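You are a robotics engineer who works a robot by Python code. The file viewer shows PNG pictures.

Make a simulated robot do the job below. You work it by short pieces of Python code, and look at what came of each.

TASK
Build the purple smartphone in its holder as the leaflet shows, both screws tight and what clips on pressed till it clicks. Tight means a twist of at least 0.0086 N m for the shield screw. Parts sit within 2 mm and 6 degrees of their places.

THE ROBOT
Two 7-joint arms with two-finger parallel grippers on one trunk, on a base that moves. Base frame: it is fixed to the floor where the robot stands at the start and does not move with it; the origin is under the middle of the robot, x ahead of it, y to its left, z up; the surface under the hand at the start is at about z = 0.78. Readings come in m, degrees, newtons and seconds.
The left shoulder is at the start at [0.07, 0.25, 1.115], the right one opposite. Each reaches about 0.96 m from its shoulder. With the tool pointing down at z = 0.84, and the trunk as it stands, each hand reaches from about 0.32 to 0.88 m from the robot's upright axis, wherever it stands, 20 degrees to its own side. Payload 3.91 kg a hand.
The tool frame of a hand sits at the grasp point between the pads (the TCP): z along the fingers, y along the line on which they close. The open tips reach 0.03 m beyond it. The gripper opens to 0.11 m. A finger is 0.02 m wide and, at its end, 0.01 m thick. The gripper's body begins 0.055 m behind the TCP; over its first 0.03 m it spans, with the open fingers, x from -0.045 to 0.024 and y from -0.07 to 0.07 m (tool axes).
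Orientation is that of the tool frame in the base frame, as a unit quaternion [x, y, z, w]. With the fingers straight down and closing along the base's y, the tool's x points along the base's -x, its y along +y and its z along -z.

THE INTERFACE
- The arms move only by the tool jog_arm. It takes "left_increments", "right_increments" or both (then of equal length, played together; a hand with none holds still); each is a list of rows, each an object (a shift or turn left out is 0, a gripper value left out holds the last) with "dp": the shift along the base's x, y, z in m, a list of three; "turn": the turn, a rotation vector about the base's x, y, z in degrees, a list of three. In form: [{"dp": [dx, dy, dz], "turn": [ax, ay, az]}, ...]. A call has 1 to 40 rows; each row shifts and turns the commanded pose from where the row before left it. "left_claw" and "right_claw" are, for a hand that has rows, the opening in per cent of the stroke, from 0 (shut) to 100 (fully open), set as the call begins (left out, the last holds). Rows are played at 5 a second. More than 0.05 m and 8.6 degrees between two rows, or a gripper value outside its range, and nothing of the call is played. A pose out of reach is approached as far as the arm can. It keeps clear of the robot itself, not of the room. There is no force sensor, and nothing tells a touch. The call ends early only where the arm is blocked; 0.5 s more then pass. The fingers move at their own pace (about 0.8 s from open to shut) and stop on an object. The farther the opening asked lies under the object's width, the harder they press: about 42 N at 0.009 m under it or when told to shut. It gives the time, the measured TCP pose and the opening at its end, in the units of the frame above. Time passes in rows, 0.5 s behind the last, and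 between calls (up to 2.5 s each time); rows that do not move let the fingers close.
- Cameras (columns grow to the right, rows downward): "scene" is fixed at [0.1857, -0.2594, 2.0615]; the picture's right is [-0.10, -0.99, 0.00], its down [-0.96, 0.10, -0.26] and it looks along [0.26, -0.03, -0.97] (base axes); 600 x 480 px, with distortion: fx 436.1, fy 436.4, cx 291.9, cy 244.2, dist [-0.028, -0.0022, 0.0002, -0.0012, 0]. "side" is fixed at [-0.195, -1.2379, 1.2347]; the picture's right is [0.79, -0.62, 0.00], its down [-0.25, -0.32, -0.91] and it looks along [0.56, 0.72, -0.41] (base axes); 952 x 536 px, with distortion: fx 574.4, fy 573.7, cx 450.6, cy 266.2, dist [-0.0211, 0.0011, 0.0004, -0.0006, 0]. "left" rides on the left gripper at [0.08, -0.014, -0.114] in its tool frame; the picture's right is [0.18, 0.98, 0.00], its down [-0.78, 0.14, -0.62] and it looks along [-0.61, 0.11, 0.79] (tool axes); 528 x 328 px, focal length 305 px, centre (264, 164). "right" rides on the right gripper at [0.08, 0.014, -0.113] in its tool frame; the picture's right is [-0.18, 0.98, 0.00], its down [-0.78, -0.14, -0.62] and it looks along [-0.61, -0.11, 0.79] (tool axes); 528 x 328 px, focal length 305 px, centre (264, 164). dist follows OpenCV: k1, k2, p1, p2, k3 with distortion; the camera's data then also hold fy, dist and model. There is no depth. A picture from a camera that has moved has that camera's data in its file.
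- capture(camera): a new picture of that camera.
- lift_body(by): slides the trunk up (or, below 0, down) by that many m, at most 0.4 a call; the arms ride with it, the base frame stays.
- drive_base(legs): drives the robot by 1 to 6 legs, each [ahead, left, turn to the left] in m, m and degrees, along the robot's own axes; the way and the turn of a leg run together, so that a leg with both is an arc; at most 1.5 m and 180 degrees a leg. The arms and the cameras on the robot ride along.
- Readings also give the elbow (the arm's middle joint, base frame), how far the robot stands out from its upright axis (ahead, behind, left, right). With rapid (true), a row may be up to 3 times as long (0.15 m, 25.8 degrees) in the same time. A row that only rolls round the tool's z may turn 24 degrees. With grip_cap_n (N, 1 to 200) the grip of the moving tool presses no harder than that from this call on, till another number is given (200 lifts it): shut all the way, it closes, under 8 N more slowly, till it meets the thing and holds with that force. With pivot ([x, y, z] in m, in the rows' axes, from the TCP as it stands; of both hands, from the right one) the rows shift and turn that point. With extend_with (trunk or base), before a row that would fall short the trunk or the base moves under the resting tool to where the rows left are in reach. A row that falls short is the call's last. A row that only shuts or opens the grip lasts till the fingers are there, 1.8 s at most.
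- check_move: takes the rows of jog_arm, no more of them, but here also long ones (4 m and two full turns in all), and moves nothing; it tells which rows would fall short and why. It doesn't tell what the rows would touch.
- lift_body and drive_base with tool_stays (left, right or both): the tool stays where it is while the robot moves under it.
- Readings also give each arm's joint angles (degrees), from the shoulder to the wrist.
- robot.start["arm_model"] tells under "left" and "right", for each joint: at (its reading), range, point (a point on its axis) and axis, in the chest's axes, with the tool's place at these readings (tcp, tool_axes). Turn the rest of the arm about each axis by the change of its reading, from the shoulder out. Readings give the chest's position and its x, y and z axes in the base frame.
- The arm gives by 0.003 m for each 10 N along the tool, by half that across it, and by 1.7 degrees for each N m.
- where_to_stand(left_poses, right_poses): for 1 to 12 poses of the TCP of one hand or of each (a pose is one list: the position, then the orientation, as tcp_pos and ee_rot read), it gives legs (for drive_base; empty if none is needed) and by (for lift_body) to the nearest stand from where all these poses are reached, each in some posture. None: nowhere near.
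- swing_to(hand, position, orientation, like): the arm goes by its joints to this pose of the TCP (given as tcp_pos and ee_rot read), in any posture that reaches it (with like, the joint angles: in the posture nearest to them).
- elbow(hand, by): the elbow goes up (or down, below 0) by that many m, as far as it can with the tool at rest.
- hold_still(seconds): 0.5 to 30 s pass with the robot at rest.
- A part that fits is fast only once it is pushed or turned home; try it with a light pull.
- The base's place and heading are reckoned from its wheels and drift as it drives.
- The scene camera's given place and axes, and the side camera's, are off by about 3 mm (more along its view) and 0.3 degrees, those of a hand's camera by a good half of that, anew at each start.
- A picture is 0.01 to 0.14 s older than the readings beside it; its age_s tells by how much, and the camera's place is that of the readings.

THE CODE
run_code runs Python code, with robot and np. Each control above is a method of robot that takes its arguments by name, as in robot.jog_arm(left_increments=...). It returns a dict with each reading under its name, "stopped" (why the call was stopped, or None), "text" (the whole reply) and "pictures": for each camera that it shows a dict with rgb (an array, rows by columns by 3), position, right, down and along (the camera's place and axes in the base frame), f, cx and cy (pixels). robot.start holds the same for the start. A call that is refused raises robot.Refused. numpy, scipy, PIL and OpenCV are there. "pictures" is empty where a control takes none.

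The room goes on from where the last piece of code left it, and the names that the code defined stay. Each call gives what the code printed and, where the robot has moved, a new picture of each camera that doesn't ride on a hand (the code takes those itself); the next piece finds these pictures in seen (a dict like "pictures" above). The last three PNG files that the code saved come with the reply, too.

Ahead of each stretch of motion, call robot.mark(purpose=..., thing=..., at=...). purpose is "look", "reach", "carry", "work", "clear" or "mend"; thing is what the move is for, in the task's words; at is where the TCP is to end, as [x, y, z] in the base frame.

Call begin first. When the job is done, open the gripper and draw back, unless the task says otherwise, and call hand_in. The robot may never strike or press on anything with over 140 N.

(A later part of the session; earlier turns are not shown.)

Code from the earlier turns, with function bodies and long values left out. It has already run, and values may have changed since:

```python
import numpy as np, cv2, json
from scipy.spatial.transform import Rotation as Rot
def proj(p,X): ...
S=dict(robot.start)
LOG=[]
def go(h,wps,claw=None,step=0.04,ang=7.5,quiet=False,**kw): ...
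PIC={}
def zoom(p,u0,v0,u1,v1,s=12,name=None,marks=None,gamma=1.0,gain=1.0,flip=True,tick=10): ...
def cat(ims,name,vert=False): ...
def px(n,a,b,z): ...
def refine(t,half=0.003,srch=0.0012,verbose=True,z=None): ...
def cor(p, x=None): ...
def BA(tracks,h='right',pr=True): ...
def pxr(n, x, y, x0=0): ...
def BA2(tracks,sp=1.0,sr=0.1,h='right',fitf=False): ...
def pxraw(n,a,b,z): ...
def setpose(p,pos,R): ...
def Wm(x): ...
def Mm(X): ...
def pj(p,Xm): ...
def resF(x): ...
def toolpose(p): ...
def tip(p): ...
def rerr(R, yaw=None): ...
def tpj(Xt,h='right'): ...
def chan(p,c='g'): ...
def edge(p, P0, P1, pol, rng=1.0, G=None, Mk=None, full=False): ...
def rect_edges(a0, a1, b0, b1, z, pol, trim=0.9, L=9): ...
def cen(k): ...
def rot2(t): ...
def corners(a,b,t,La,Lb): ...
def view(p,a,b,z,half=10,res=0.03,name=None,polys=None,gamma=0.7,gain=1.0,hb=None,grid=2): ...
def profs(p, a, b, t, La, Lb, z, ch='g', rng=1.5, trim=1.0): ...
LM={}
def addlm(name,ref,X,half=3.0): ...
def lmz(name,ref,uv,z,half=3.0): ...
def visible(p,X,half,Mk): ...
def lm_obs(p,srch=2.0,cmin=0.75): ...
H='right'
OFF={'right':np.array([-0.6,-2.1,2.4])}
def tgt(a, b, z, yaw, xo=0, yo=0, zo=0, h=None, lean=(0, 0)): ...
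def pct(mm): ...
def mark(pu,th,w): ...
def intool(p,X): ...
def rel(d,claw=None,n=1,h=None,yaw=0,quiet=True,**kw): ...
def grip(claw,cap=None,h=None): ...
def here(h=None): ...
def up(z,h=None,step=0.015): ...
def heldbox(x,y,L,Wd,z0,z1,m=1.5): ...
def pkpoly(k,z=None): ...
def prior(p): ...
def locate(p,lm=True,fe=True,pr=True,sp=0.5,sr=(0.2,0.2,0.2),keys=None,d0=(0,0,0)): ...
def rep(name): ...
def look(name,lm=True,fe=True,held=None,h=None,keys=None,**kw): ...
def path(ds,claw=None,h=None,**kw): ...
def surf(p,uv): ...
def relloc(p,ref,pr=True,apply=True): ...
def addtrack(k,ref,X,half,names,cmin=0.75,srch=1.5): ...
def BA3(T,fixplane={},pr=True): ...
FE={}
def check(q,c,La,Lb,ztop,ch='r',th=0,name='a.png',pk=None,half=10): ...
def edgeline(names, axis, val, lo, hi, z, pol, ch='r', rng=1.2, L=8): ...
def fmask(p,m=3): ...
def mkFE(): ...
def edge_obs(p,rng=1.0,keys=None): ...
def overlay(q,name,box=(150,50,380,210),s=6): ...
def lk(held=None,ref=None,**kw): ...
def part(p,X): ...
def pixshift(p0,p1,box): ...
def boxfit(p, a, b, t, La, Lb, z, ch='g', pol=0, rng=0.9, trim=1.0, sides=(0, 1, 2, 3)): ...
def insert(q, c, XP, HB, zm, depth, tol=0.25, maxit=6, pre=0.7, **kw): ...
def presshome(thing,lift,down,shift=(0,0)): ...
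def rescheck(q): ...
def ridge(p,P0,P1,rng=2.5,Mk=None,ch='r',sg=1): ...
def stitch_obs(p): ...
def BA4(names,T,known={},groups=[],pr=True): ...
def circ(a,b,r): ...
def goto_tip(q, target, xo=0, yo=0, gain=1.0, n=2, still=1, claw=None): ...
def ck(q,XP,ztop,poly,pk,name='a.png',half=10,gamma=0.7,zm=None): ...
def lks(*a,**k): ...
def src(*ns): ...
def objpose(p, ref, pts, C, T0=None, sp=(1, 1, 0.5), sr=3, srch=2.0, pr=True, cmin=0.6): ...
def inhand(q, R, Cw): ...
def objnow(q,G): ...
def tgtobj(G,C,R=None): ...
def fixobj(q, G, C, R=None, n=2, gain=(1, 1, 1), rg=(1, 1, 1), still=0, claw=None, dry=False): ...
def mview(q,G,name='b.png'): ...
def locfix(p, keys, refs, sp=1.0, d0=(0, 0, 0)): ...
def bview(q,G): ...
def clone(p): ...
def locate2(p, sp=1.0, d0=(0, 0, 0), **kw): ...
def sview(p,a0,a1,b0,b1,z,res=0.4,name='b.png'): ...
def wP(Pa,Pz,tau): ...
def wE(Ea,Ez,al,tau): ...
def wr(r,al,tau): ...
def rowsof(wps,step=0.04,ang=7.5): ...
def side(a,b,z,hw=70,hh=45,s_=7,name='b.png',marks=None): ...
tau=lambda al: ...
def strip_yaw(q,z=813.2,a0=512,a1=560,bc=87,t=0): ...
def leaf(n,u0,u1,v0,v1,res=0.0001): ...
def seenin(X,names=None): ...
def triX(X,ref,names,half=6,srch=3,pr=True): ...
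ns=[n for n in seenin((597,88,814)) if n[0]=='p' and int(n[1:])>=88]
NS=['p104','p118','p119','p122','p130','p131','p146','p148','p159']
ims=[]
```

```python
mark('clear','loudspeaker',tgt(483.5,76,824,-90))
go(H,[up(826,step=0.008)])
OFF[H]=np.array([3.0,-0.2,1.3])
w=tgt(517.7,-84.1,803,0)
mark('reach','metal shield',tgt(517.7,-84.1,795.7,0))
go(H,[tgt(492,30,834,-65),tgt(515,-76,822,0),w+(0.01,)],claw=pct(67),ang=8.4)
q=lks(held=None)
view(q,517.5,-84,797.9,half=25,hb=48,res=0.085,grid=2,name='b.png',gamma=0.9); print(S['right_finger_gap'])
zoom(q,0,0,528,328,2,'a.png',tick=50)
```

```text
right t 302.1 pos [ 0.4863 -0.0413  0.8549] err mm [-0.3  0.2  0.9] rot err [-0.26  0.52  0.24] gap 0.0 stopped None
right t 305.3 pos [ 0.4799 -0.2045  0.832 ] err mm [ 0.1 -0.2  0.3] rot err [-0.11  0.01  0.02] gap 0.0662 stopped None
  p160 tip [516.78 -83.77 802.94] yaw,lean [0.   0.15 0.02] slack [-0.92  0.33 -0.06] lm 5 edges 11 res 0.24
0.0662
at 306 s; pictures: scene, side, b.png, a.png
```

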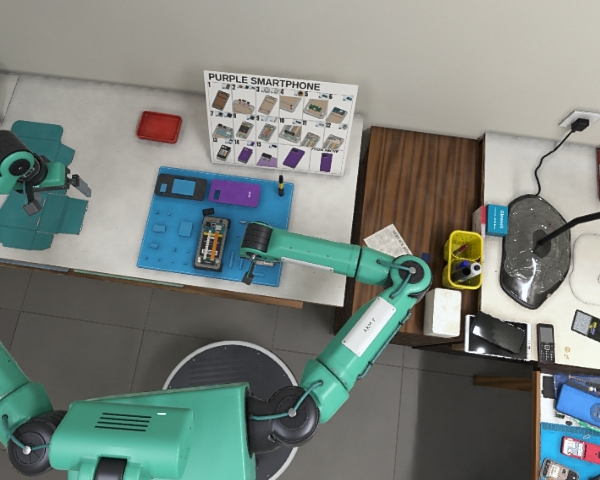

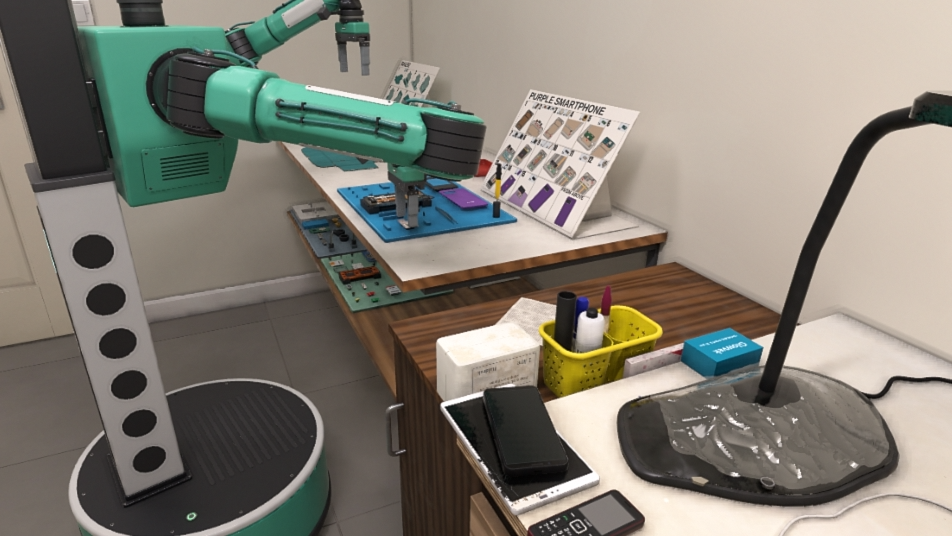

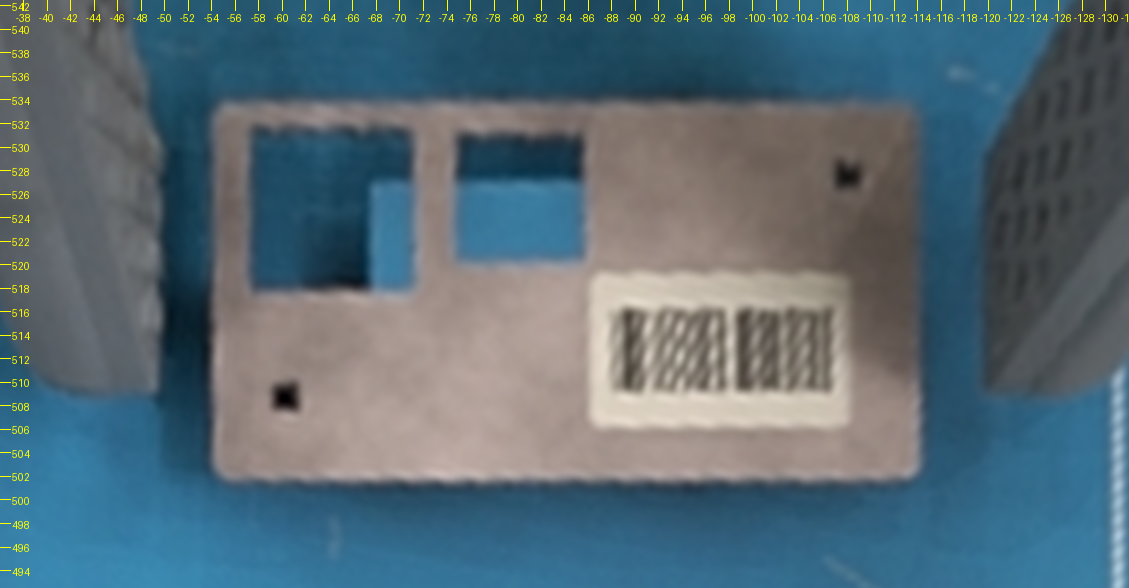

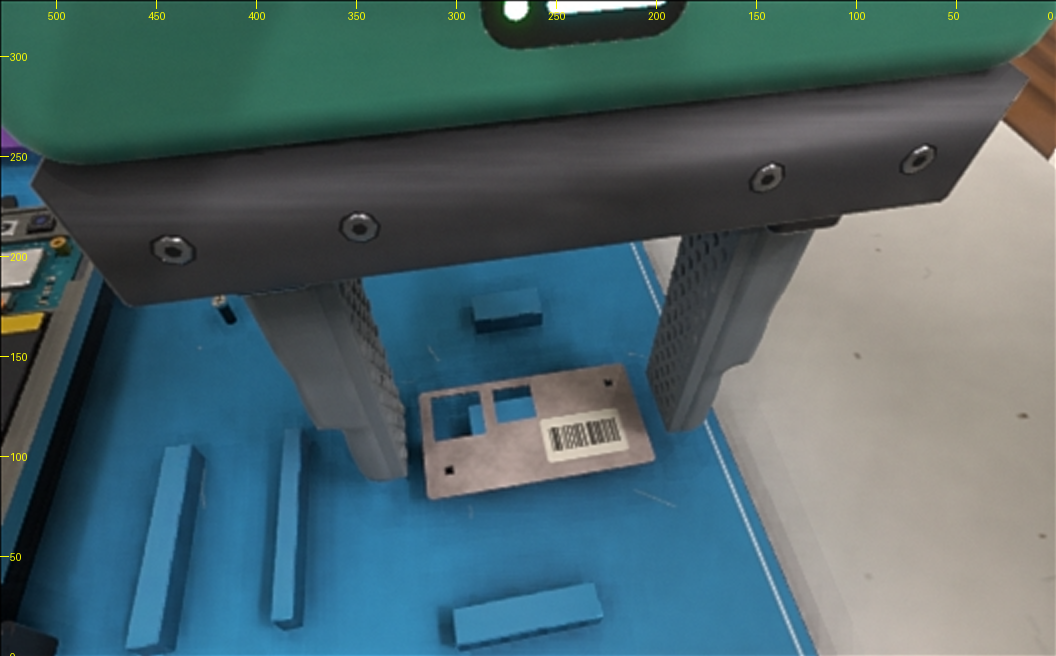

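```python
qsh0=q
goto_tip(q,[517.7,-84.1,795.8],n=3,claw=pct(63.2))
q=lks(held=None,d0=q['d']-OFF[H]); qsh1=q
view(q,517.5,-84,797.9,half=25,hb=48,res=0.085,grid=2,name='b.png',gamma=0.9); print(S['right_finger_gap'])
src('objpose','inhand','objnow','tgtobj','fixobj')
```

```text
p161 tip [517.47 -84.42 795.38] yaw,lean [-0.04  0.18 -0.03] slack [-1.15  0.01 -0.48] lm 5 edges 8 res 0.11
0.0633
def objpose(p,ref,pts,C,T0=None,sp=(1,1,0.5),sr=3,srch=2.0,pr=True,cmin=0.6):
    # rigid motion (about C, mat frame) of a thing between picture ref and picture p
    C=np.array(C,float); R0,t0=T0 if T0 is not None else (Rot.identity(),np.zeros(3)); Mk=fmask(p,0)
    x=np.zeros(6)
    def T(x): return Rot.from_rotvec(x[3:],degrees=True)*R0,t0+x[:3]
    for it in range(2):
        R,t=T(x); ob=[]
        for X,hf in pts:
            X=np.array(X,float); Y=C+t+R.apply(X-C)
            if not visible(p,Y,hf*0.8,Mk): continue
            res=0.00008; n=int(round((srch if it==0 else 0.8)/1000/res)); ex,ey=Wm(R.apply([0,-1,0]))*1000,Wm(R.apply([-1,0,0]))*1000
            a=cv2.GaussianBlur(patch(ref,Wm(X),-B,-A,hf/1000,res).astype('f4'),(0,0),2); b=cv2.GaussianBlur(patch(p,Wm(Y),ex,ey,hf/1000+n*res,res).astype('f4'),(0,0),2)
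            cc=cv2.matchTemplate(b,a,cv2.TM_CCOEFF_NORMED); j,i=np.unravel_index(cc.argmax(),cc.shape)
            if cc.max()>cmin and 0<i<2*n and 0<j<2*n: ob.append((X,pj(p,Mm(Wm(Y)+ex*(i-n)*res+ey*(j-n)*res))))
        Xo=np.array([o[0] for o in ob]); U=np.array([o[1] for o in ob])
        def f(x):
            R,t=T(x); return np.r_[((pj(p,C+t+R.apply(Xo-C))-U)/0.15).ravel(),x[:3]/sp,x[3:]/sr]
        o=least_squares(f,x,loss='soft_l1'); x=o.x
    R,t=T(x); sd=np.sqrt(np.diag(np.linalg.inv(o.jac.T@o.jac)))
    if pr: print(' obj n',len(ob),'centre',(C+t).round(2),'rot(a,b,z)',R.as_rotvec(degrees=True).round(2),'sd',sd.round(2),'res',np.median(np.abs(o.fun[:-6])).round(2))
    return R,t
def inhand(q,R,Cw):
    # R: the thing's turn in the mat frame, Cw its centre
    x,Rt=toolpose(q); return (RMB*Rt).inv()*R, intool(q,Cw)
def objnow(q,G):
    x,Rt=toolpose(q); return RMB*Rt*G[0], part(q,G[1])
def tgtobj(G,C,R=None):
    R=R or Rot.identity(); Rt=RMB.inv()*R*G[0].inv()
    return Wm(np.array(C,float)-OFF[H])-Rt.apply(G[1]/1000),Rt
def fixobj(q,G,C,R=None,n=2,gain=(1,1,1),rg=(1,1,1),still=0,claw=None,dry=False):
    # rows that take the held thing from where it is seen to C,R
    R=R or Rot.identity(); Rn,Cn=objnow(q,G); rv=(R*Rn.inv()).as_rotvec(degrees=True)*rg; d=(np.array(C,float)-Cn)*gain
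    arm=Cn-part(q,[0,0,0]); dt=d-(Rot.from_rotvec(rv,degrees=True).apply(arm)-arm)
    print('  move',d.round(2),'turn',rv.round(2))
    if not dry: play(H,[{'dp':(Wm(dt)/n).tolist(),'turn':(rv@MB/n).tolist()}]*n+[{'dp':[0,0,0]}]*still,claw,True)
at 307 s; pictures: scene, side, b.png
```

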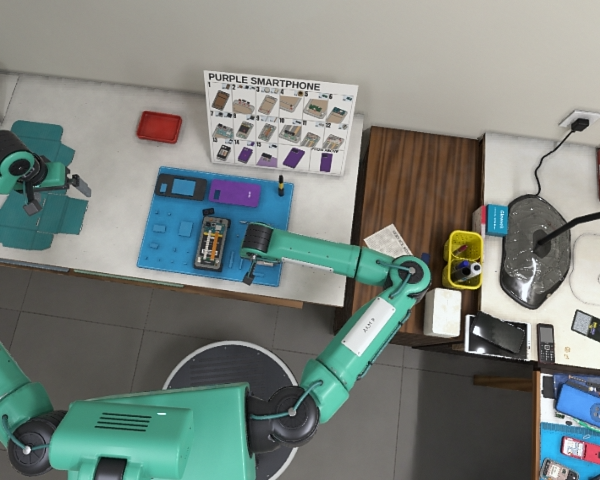

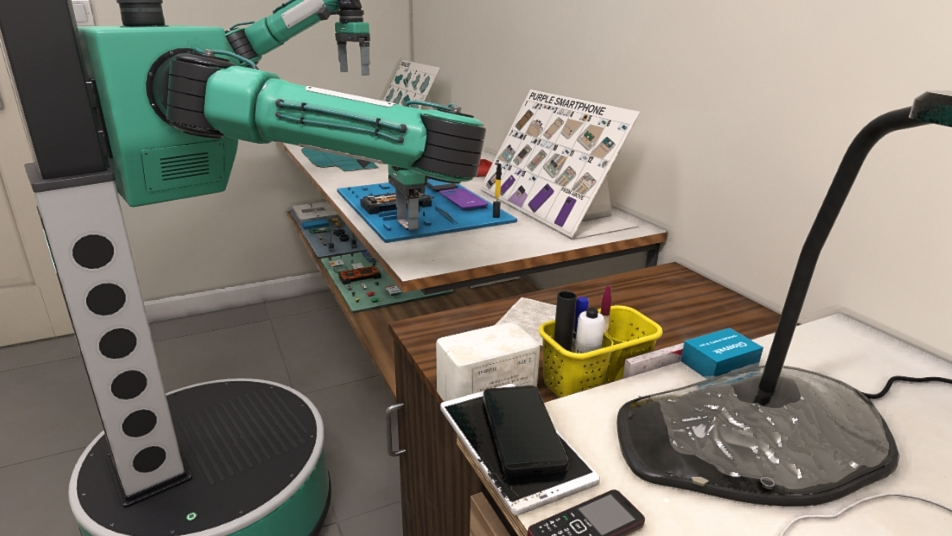

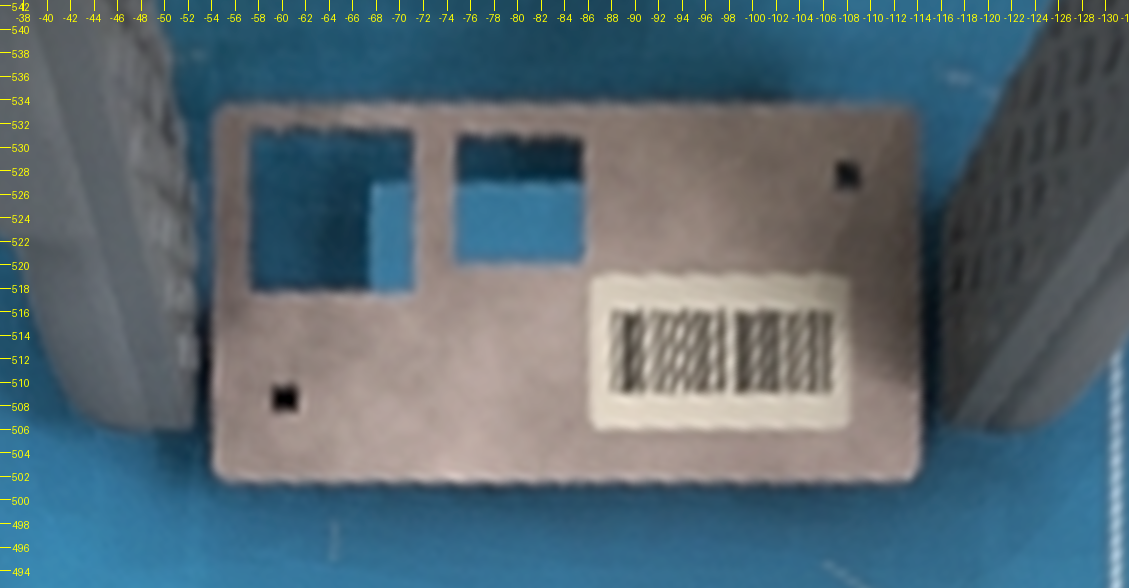

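```python
for k in ('sh1','sh2','bar1','bar2'): LM.pop(k)
addlm('post_sp1',q['name'],(476,-60,796.1),3.0) if False else None
grip(pct(58.0),6)
q=lk(held=None,d0=q['d']-OFF[H])
CSH=np.array([517.7,-84.1,797.9])
SHP=[((527.56,-108.13,797.9),2.5),((508.73,-60.21,797.9),2.5),((517,-88.5,797.9),3.0),((508,-88,797.9),3.0),((517.5,-106.5,797.9),3.0),((508,-106.5,797.9),3.0),((517.8,-57.6,797.9),2.0),((519,-73,797.9),3.0),((531.5,-73,797.9),2.2),((531.6,-57.4,797.9),2.0),((531,-85.5,797.9),2.0)]
Rs,ts=objpose(q,qsh1,SHP,CSH)
view(q,517.5,-84,797.9,half=25,hb=48,res=0.085,grid=2,name='b.png',gamma=0.9)
```

```text
gap 0.0597 t 308.5
  p162 tip [518.11 -84.49 795.48] yaw,lean [0.08 0.16 0.  ] slack [-0.5  -0.06 -0.38] lm 2 edges 8 res 0.14
 obj n 11 centre [518.3  -84.37 798.38] rot(a,b,z) [-0.34  0.23 -0.1 ] sd [0.12 0.04 0.21 0.38 0.39 0.2 ] res 0.47
at 309 s; pictures: scene, side, b.png
```

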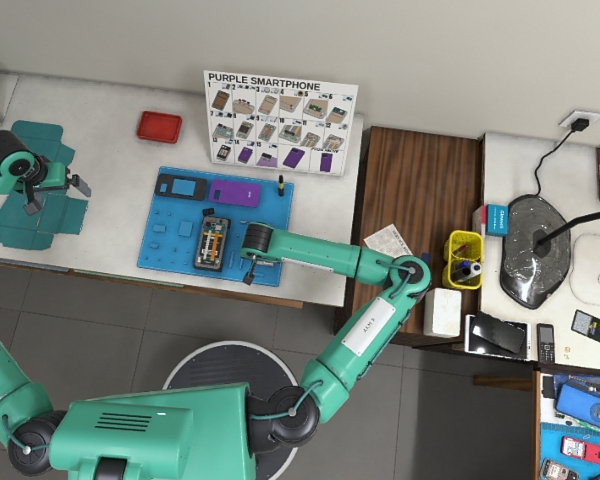

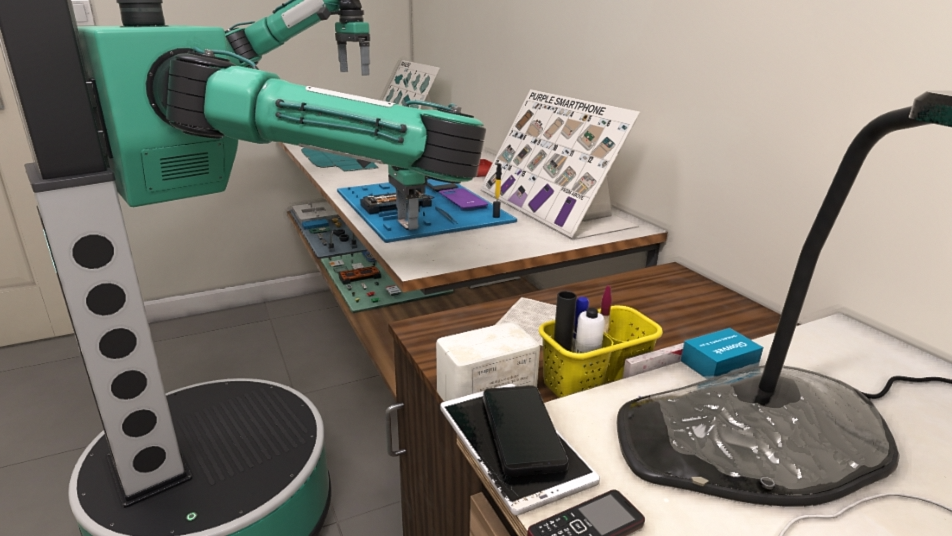

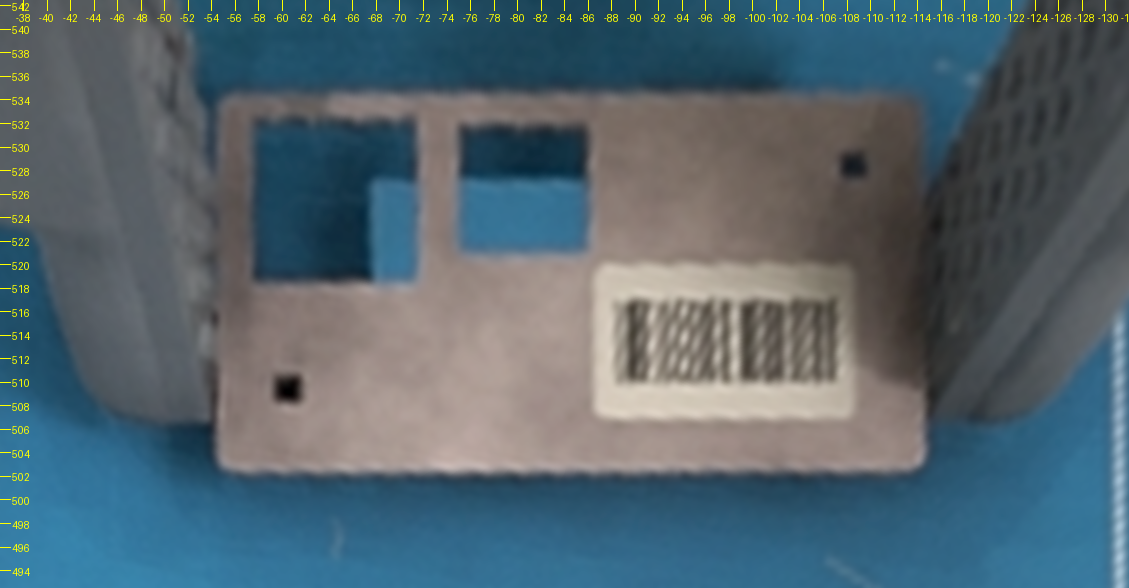

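```python
GS=inhand(q,Rs,CSH+ts); print(GS[1].round(2))
CST=np.array([589.9,76.05,0])
OFF[H]=np.array([2.6,-0.6,1.4])
w=tgtobj(GS,CST+[0,0,818.0])
mark('carry','metal shield',tgtobj(GS,CST+[0,0,814.2]))
go(H,[up(806,step=0.007),tgtobj(GS,[535,-45,823]),tgtobj(GS,[585,66,824]),w+(0.006,)])
HSH=heldbox(GS[1][0],GS[1][1],32.4,60,26.8,27.8)
q=lks(held=HSH)
def shview(q,z=None,name='b.png'):
    Rn,Cn=objnow(q,GS); Rr,tr=objpose(q,qsh1,SHP,CSH,(Rn,Cn-CSH),sp=(0.5,0.5,0.3),sr=1)
    view(q,590,76,z or (CSH+tr)[2],half=25,hb=48,res=0.085,grid=2,name=name,gamma=0.8); return Rr,tr
print(objnow(q,GS)[1].round(2)); Rr,tr=shview(q)
zoom(q,100,0,428,220,3,'a.png',tick=50)
```

```text
[-0.2   0.11 27.1 ]
right t 311.2 pos [ 0.5876 -0.065   0.8438] err mm [-0.6  0.8  0.1] rot err [-0.33 -0.22  0.06] gap 0.0597 stopped None
  p163 tip [589.97  76.19 815.42] yaw,lean [0.35 1.29 0.36] slack [0.25 0.24 0.32] lm 5 edges 24 res 0.33
[590.11  76.29 818.33]
 obj n 11 centre [590.15  76.29 818.28] rot(a,b,z) [-0.22 -0.95  0.15] sd [0.11 0.04 0.18 0.32 0.4  0.17] res 0.31
at 312 s; pictures: scene, side, b.png, a.png
```

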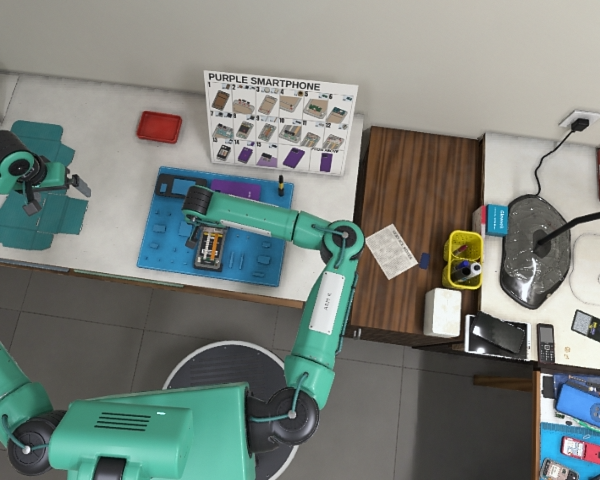

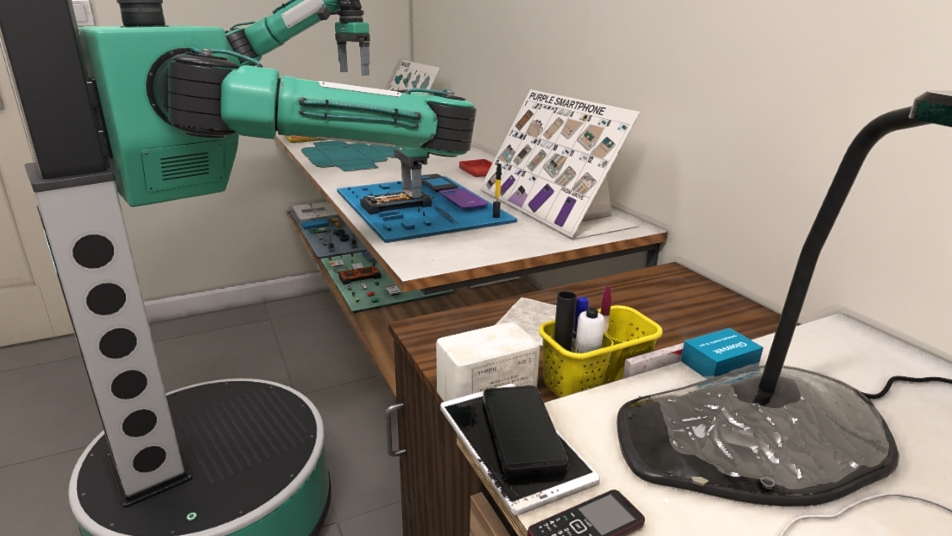

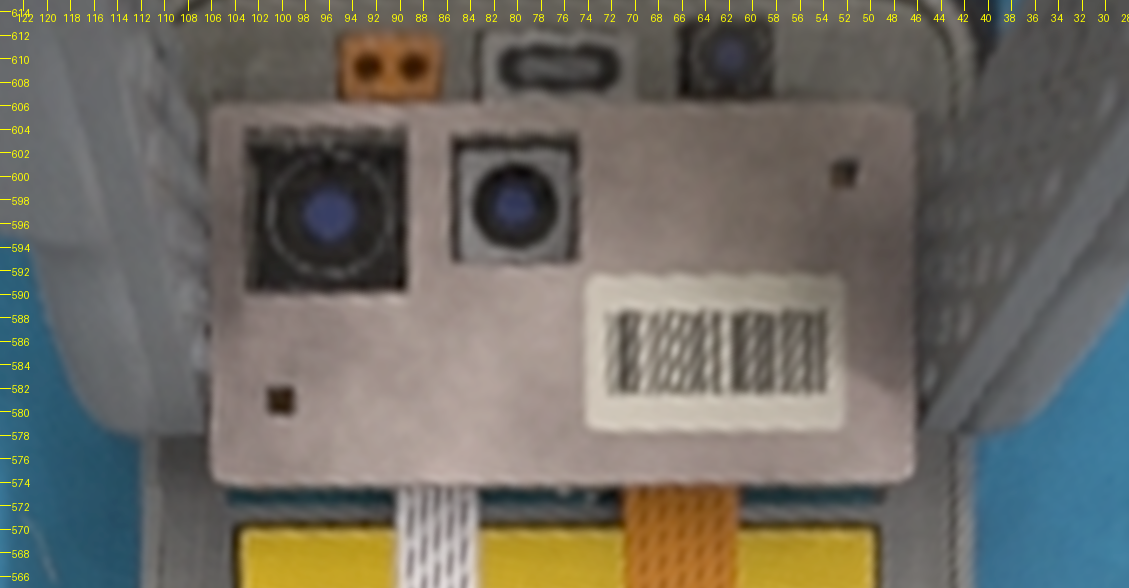

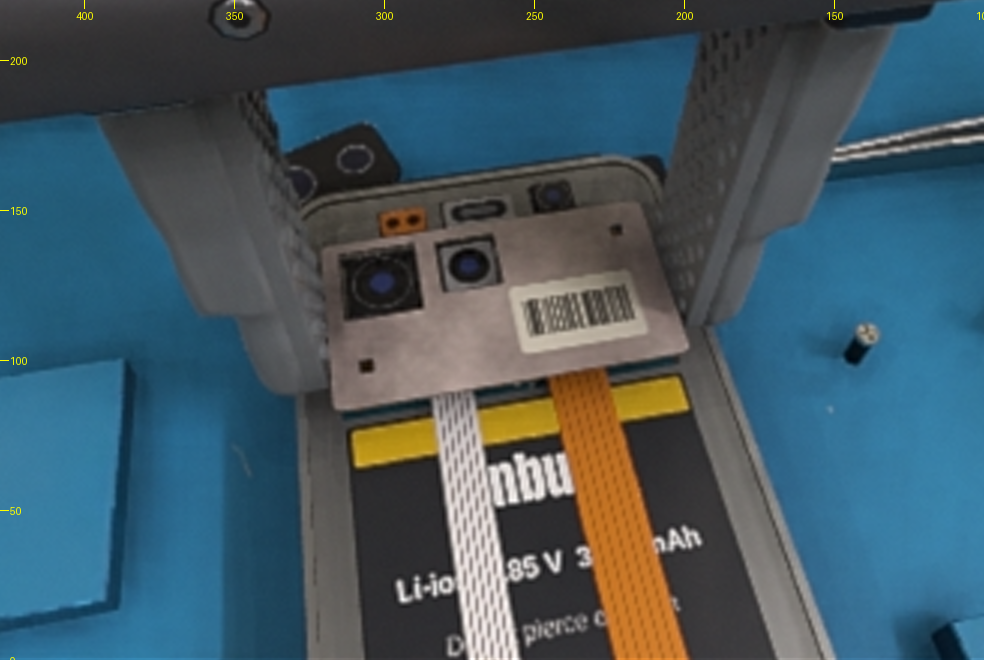

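```python
print([(k,round(float(c),2)) for k,X,uv,c in q['lo']])
N2=['p104','p118','p119','p122','p130','p131','p146','p148','p159']
addlm('lensB','p130',(597.03,95.88,814.45),3.5); addlm('lensS','p130',(597.6,80.1,814.35),3.0)
Xse=triX((612.5,91,811.5),'p130',N2,half=3.5,srch=2)
Xea=triX((612.5,76,811.5),'p130',N2,half=4,srch=2)
Xfc=triX((612.5,61,812),'p130',N2,half=3,srch=2)
view(PIC['p130'],600,76,811.5,half=25,hb=48,res=0.085,grid=2,name='b.png',gamma=0.8)
print(list(FE.keys()) if isinstance(FE,dict) else len(FE))
```

```text
[('scr2', 0.9), ('scr3', 0.93), ('kli', 0.96), ('scrA_9', 0.92), ('kli_9', 0.95)]
[613.08  90.44 810.46] [('p104', 0.91), ('p118', 0.94), ('p122', 0.9), ('p131', 0.97), ('p146', 0.92), ('p148', 0.95)] [0.09, 0.42, 0.95, 0.02, 0.09, 0.16, 0.2]
[613.2   75.25 810.58] [('p104', 0.92), ('p118', 0.95), ('p119', 0.88), ('p122', 0.88), ('p131', 0.94), ('p146', 0.94), ('p148', 0.96), ('p159', 0.82)] [0.28, 0.13, 0.73, 0.12, 0.07, 0.27, 0.19, 0.16, 0.4]
[612.79  60.76 811.79] [('p104', 0.83), ('p118', 0.85), ('p119', 0.77), ('p122', 0.85), ('p131', 0.9), ('p146', 0.82), ('p148', 0.92), ('p159', 0.91)] [0.18, 0.5, 0.84, 0.06, 0.06, 0.22, 0.16, 0.17, 0.43]
['rim']
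at 312 s; pictures: b.png
```

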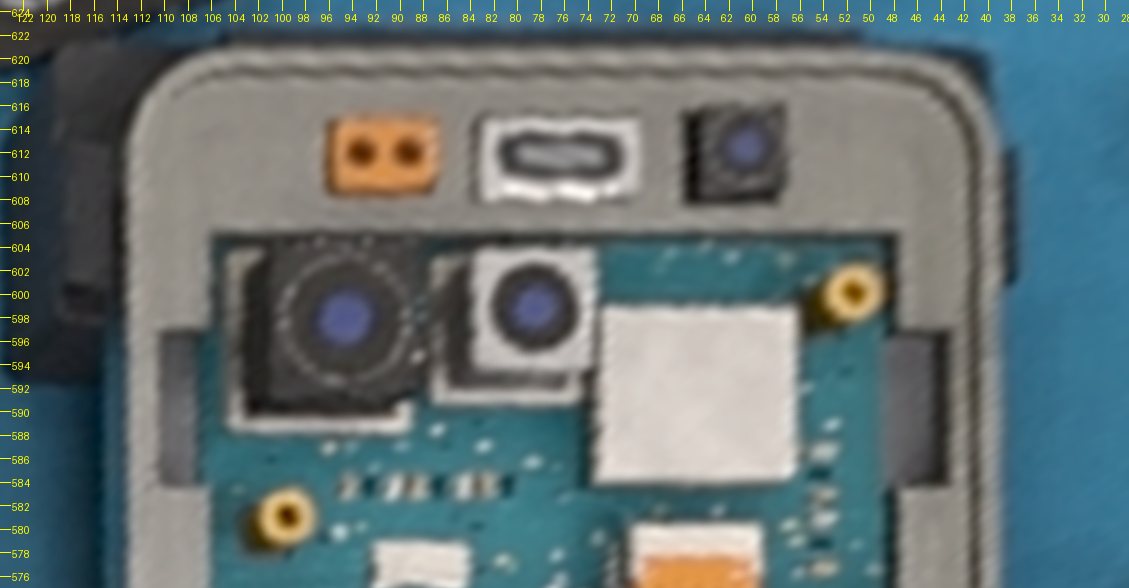

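```python
addlm('sens','p130',Xse,2.5); addlm('earp','p130',Xea,2.5); addlm('fcam','p130',Xfc,2.2)
LM['lensB']=(LM['lensB'][0],'p130',2.8); LM['lensS']=(LM['lensS'][0],'p130',2.5)
for k in ('bossR','bossL','kmc1_9','kc1','kc1_9','kr2_9'): LM.pop(k,None)
def reloc(q,**kw):
    locate(q,**kw); q['d']=tip(q)-Mm(q['cmd'][0]+q['cmd'][1].apply([0,0,0.03]))
    print('  tip',tip(q).round(2),'lean',rerr(toolpose(q)[1]).round(2),'slack',(q['d']-OFF[H]).round(2)); return q
reloc(q,fe=False,sp=1.0,d0=(-1.5,0,0)); print([(k,round(float(c),2)) for k,X,uv,c in q['lo']],q['res'].round(1))
reloc(q,fe=True,sp=1.0,d0=q['d']-OFF[H])
Rr,tr=shview(q)
l=LOG[-1]; print((Mm(l[3]+l[4].apply([0,0,0.03]))-Mm(l[1]+l[2].apply([0,0,0.03]))).round(2),rerr(l[4]).round(2),rerr(l[2]).round(2))
```

```text
located: shift [-1.2   0.35 -0.7 ] rot [-0.19 -0.16  0.34] sd [0.14 0.08 0.27] lm ['scr2', 'scr3', 'lens2', 'kli', 'scrA_9', 'kli_9', 'lensB', 'lensS', 'sens', 'earp', 'fcam'] edges 0 med res 0.86
  tip [588.52  76.3  814.4 ] lean [0.52 0.55 0.16] slack [-1.2   0.35 -0.7 ]
[('scr2', 0.9), ('scr3', 0.93), ('lens2', 0.89), ('kli', 0.95), ('scrA_9', 0.92), ('kli_9', 0.95), ('lensB', 0.98), ('lensS', 0.95), ('sens', 0.97), ('earp', 0.97), ('fcam', 0.9)] [-0.   0.4 -0.8 -0.4 -3.5 -1.7 -0.4 -1.  -0.8  0.1 -0.2 -1.1  0.9  0.9  0.2  0.7 -0.1  1.4  1.9 -0.9  1.9  1.1  0.3  0.3 -0.7 -0.9 -0.8  1.7]
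 located: shift [-1.46  0.31 -0.33] rot [-0.07 -0.01  0.24] sd [0.14 0.04 0.12] lm ['scr2', 'scr3', 'lens2', 'kli', 'scrA_9', 'kli_9', 'lensB', 'lensS', 'sens', 'earp', 'fcam'] edges 24 med res 0.48
  tip [588.26  76.26 814.77] lean [0.42 0.41 0.28] slack [-1.46  0.31 -0.33]
 obj n 11 centre [588.48  76.36 817.62] rot(a,b,z) [-0.3  -0.07  0.24] sd [0.1  0.04 0.18 0.32 0.4  0.16] res 0.31
[-0.62  0.53  0.1 ] [0.25 0.68 0.08] [0.18 0.39 0.35]
at 312 s; pictures: b.png
```

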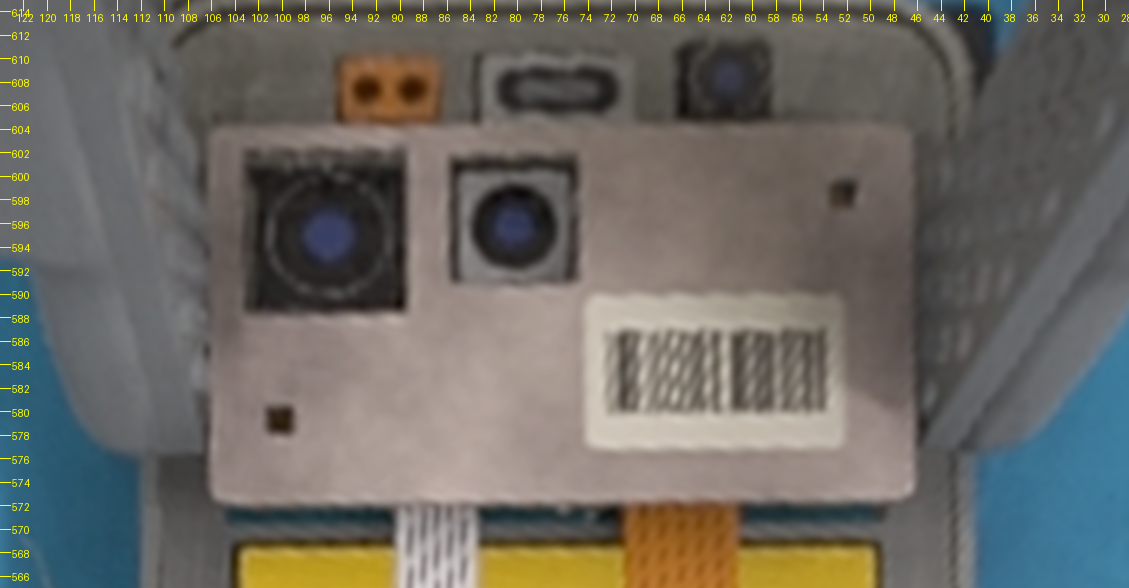

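```python
path([(0.75,-0.15,-0.9),(0.75,-0.15,-0.9),(0,0,0)])
q=lks(held=HSH,d0=q['d']-OFF[H]); print([k for k,*_ in q['lo']])
Rr,tr=shview(q)
```

```text
p164 tip [589.81  76.25 813.34] yaw,lean [0.39 0.4  0.27] slack [-1.41  0.6   0.04] lm 11 edges 24 res 0.48
['scr2', 'scr3', 'lens2', 'kli', 'scrA_9', 'kli_9', 'lensB', 'lensS', 'sens', 'earp', 'fcam']
 obj n 11 centre [590.06  76.35 816.18] rot(a,b,z) [-0.08 -0.06  0.36] sd [0.11 0.04 0.19 0.34 0.46 0.17] res 0.47
at 313 s; pictures: scene, side, b.png
```

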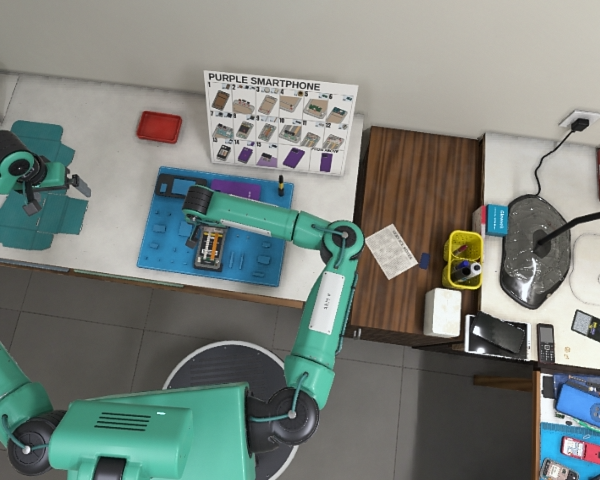

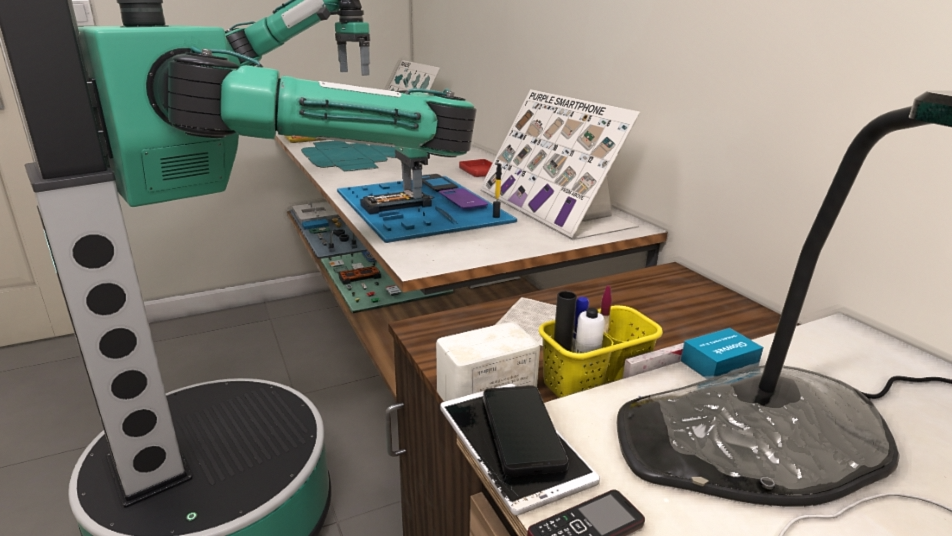

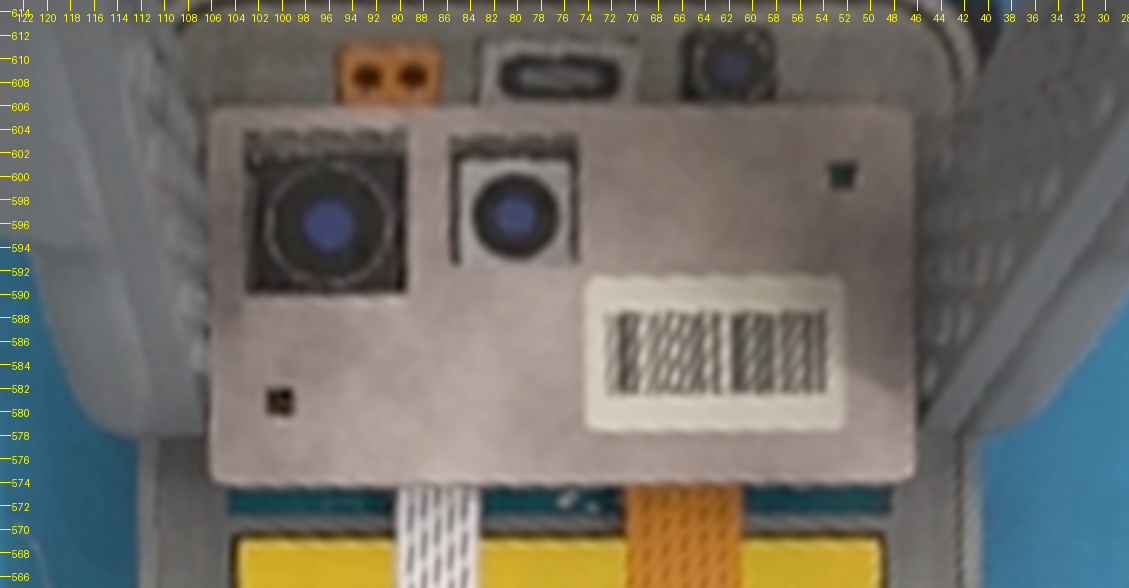

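```python
path([(-0.05,-0.2,-1.1,-0.15),(-0.05,-0.1,-1.1,-0.1),(0,0,0)])
q=lks(held=HSH,d0=q['d']-OFF[H]); print([k for k,*_ in q['lo']])
print(objnow(q,GS)[1].round(2)); Rr,tr=shview(q)
```

```text
p165 tip [589.6   75.99 811.41] yaw,lean [-0.09  0.39  0.23] slack [-1.52  0.64  0.31] lm 11 edges 24 res 0.41
['scr2', 'scr3', 'lens2', 'kli', 'scrA_9', 'kli_9', 'lensB', 'lensS', 'sens', 'earp', 'fcam']
[589.78  76.1  814.31]
 obj n 10 centre [589.8   76.14 814.25] rot(a,b,z) [ 0.02  0.31 -0.09] sd [0.1  0.04 0.18 0.32 0.43 0.16] res 0.51
at 314 s; pictures: scene, side, b.png
```

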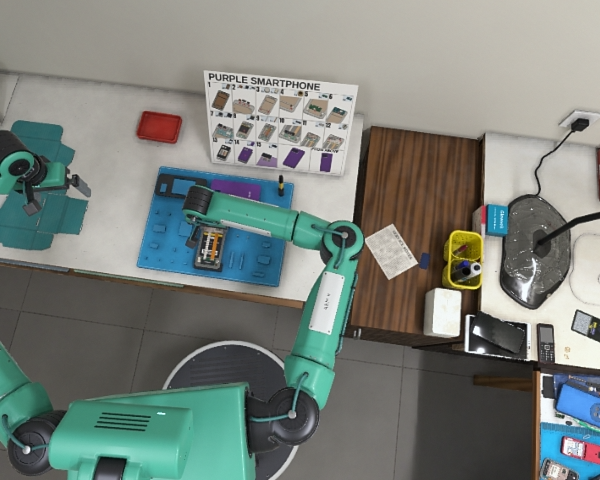

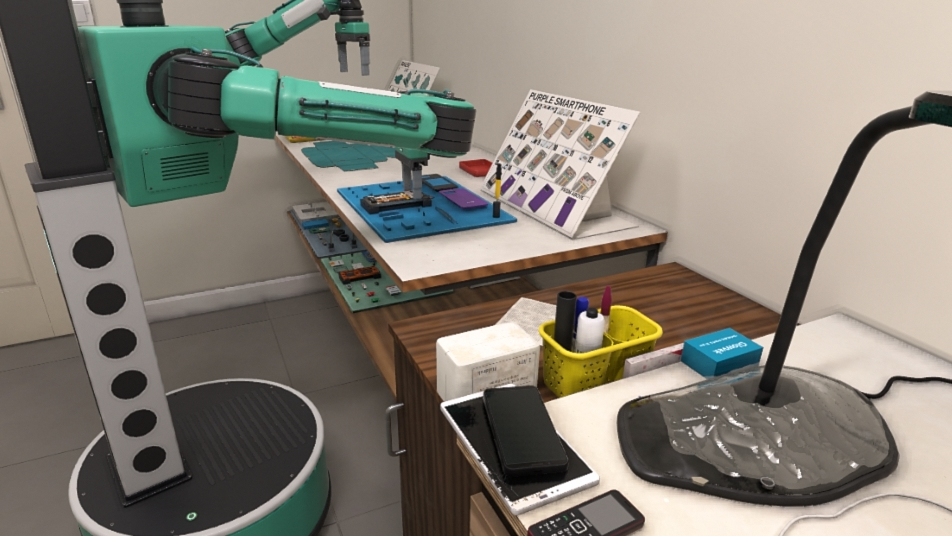

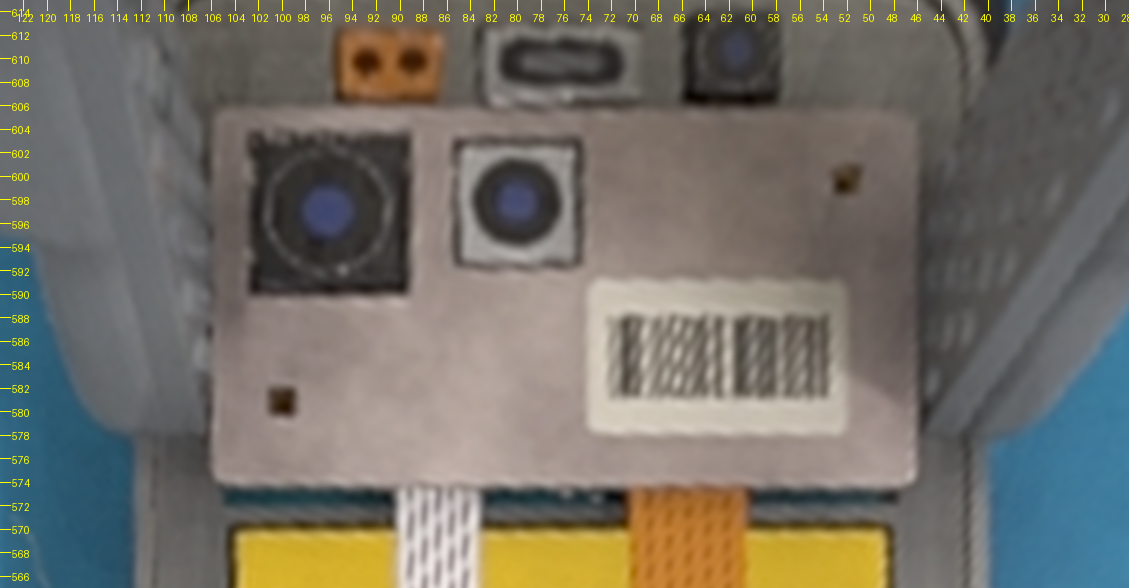

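```python
q165=q
grip(pct(65))
q=lk(held=HSH,d0=q['d']-OFF[H])
Rr,tr=objpose(q,qsh1,SHP,CSH,(Rot.identity(),np.array([589.85,76.1,813.0])-CSH),sp=(1,1,1),sr=2)
view(q,590,76,(CSH+tr)[2],half=25,hb=48,res=0.085,grid=2,name='b.png',gamma=0.8)
```

```text
gap 0.0634 t 315.3
  p166 tip [589.67  75.9  811.63] yaw,lean [-0.08  0.32  0.08] slack [-1.45  0.55  0.53] lm 11 edges 24 res 0.56
 obj n 10 centre [589.83  76.11 812.85] rot(a,b,z) [-0.4  -0.36 -0.15] sd [0.15 0.04 0.26 0.42 0.44 0.22] res 0.66
at 315 s; pictures: scene, side, b.png
```

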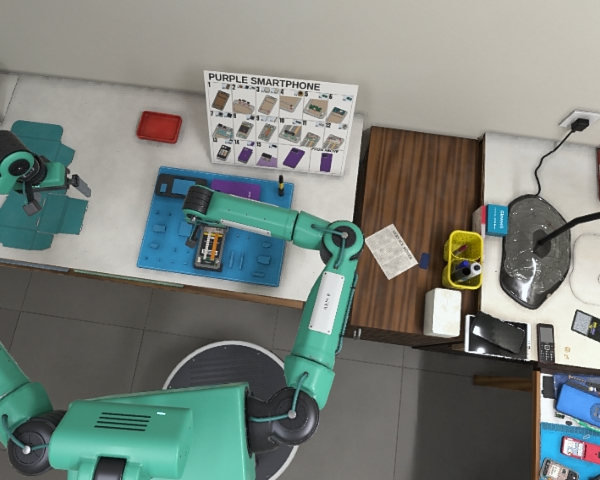

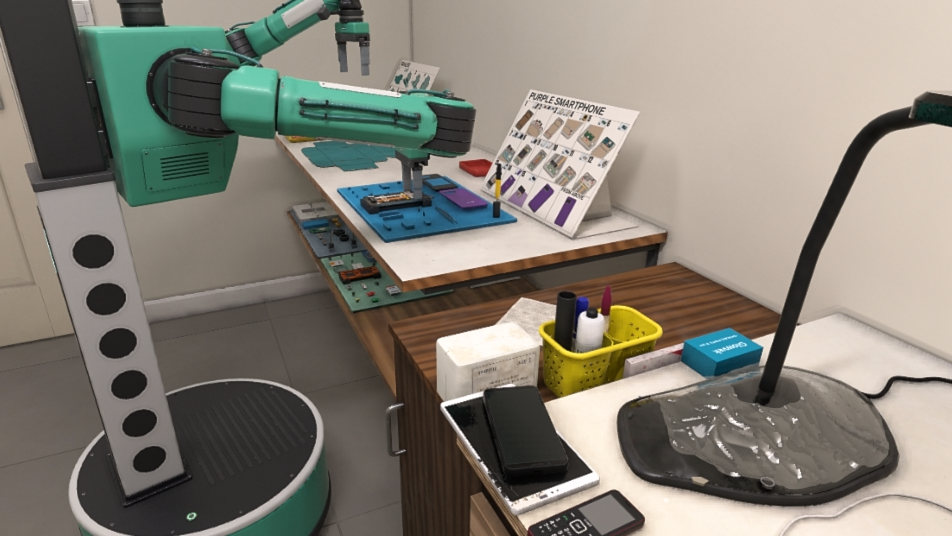

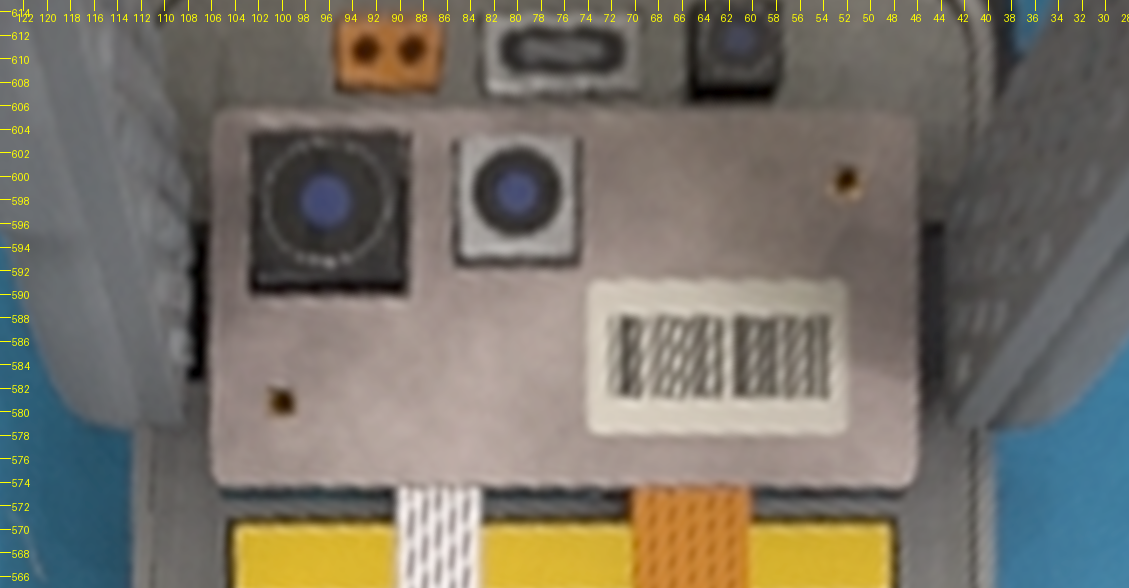

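```python
q166=q
addlm('shb1',q['name'],(589,71.5,812.85),3.0); addlm('shb2',q['name'],(580.5,54,812.85),3.0); addlm('shb3',q['name'],(580.5,71.5,812.85),3.0); addlm('shb4',q['name'],(589.5,54,812.85),3.0)
nsA=seenin((578.5,6.5,798)); nsB=seenin((578,-24,798))
def dist(n,X): return np.linalg.norm(Mm(PIC[n]['position'])-X)
print([(n,int(dist(n,(578.5,6.5,798)))) for n in nsA])
print([(n,int(dist(n,(578,-24,798)))) for n in nsB])
print([(n,int(dist(n,(738,-104.5,850)))) for n in seenin((738,-104.5,830))])
print([(n,int(dist(n,(738,-104.5,850)))) for n in seenin((738,-104.5,880))])
```

```text
[('M2', 182), ('s3', 205), ('s4', 202), ('s5', 203), ('s6', 202), ('s7', 201), ('s8', 201), ('s9', 205), ('s10', 202), ('s11', 201), ('s12', 208), ('e3', 199), ('p1', 199), ('p2', 198), ('p3', 197), ('p4', 198), ('p5', 198), ('p6', 198), ('p7', 198), ('p8', 197), ('p9', 197), ('p10', 197), ('p11', 197), ('p12', 184), ('p13', 180), ('p14', 178), ('p15', 178), ('p16', 176), ('p17', 176), ('p18', 176), ('p19', 189), ('p24', 214), ('p25', 213), ('p26', 212), ('p27', 211), ('p28', 212), ('p29', 212), ('p30', 213), ('p31', 225), ('p56', 230), ('p58', 229), ('p59', 229), ('p60', 229), ('p61', 229), ('p62', 228), ('p63', 228), ('p70', 220), ('p80', 203), ('p81', 200), ('p82', 200), ('p83', 199), ('p84', 199), ('p85', 198), ('p86', 201), ('p99', 220), ('p100', 218), ('p101', 218), ('p104', 217), ('p109', 174), ('p110', 170), ('p111', 170), ('p112', 180), ('p113', 212), ('p114', 210), ('p115', 210), ('p116', 211), ('p117', 211), ('p118', 214), ('p119', 151), ('p120', 147), ('p121', 147), ('p122', 168), ('p129', 302), ('p130', 264), ('p136', 225), ('p153', 235), ('p154', 233), ('p155', 230), ('p156', 230), ('p157', 231), ('p158', 233), ('p159', 232), ('p160', 217), ('p163', 193), ('p164', 192),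 ('p165', 190), ('p166', 191)]
[('M2', 194), ('s3', 217), ('s4', 214), ('s5', 215), ('s6', 214), ('s7', 214), ('s8', 214), ('s9', 217), ('s10', 214), ('s11', 214), ('s12', 220), ('e3', 210), ('p1', 209), ('p2', 208), ('p3', 208), ('p4', 209), ('p5', 209), ('p6', 209), ('p7', 209), ('p8', 208), ('p9', 208), ('p10', 208), ('p11', 208), ('p14', 192), ('p15', 192), ('p16', 190), ('p17', 190), ('p18', 191), ('p19', 202), ('p80', 220), ('p81', 218), ('p82', 217), ('p83', 217), ('p84', 216), ('p85', 216), ('p86', 218), ('p119', 148), ('p120', 144), ('p121', 144), ('p122', 165), ('p129', 321), ('p163', 208), ('p164', 207), ('p165', 206), ('p166', 206)]
[]
[]
at 315 s; pictures: none, as the robot has not moved
```

```python
def crop(n,X,hw=14,s=14,gamma=0.7,**kw):
    p=PIC[n] if isinstance(n,str) else n; uv=pj(p,np.array(X,float)); u,v=int(round(uv[0])),int(round(uv[1]))
    return zoom(p,u-hw,v-hw,u+hw,v+hw,s,None,gamma=gamma,**kw)
r1=cat([crop(n,(578.5,6.5,795),hw=15,s=10) for n in ('p120','p110','p166','p16')],'a.png')
r2=cat([crop(n,(578,-24,795),hw=15,s=10) for n in ('p120','p122','p166','p16')],'a.png')
cat([r1,r2],'a.png',vert=True)
s=side(738,-104.5,855,hw=30,hh=45,s_=11,name='b.png')
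sc_=robot.capture(camera='scene')['pictures']['scene']; u=np.ravel(proj(sc_,Wm(np.array([738,-104.5,855.])))); zoom(sc_,int(u[0])-25,int(u[1])-25,int(u[0])+25,int(u[1])+25,14,'c.png',flip=False)
```

```text
at 315 s; pictures: a.png, b.png, c.png
```

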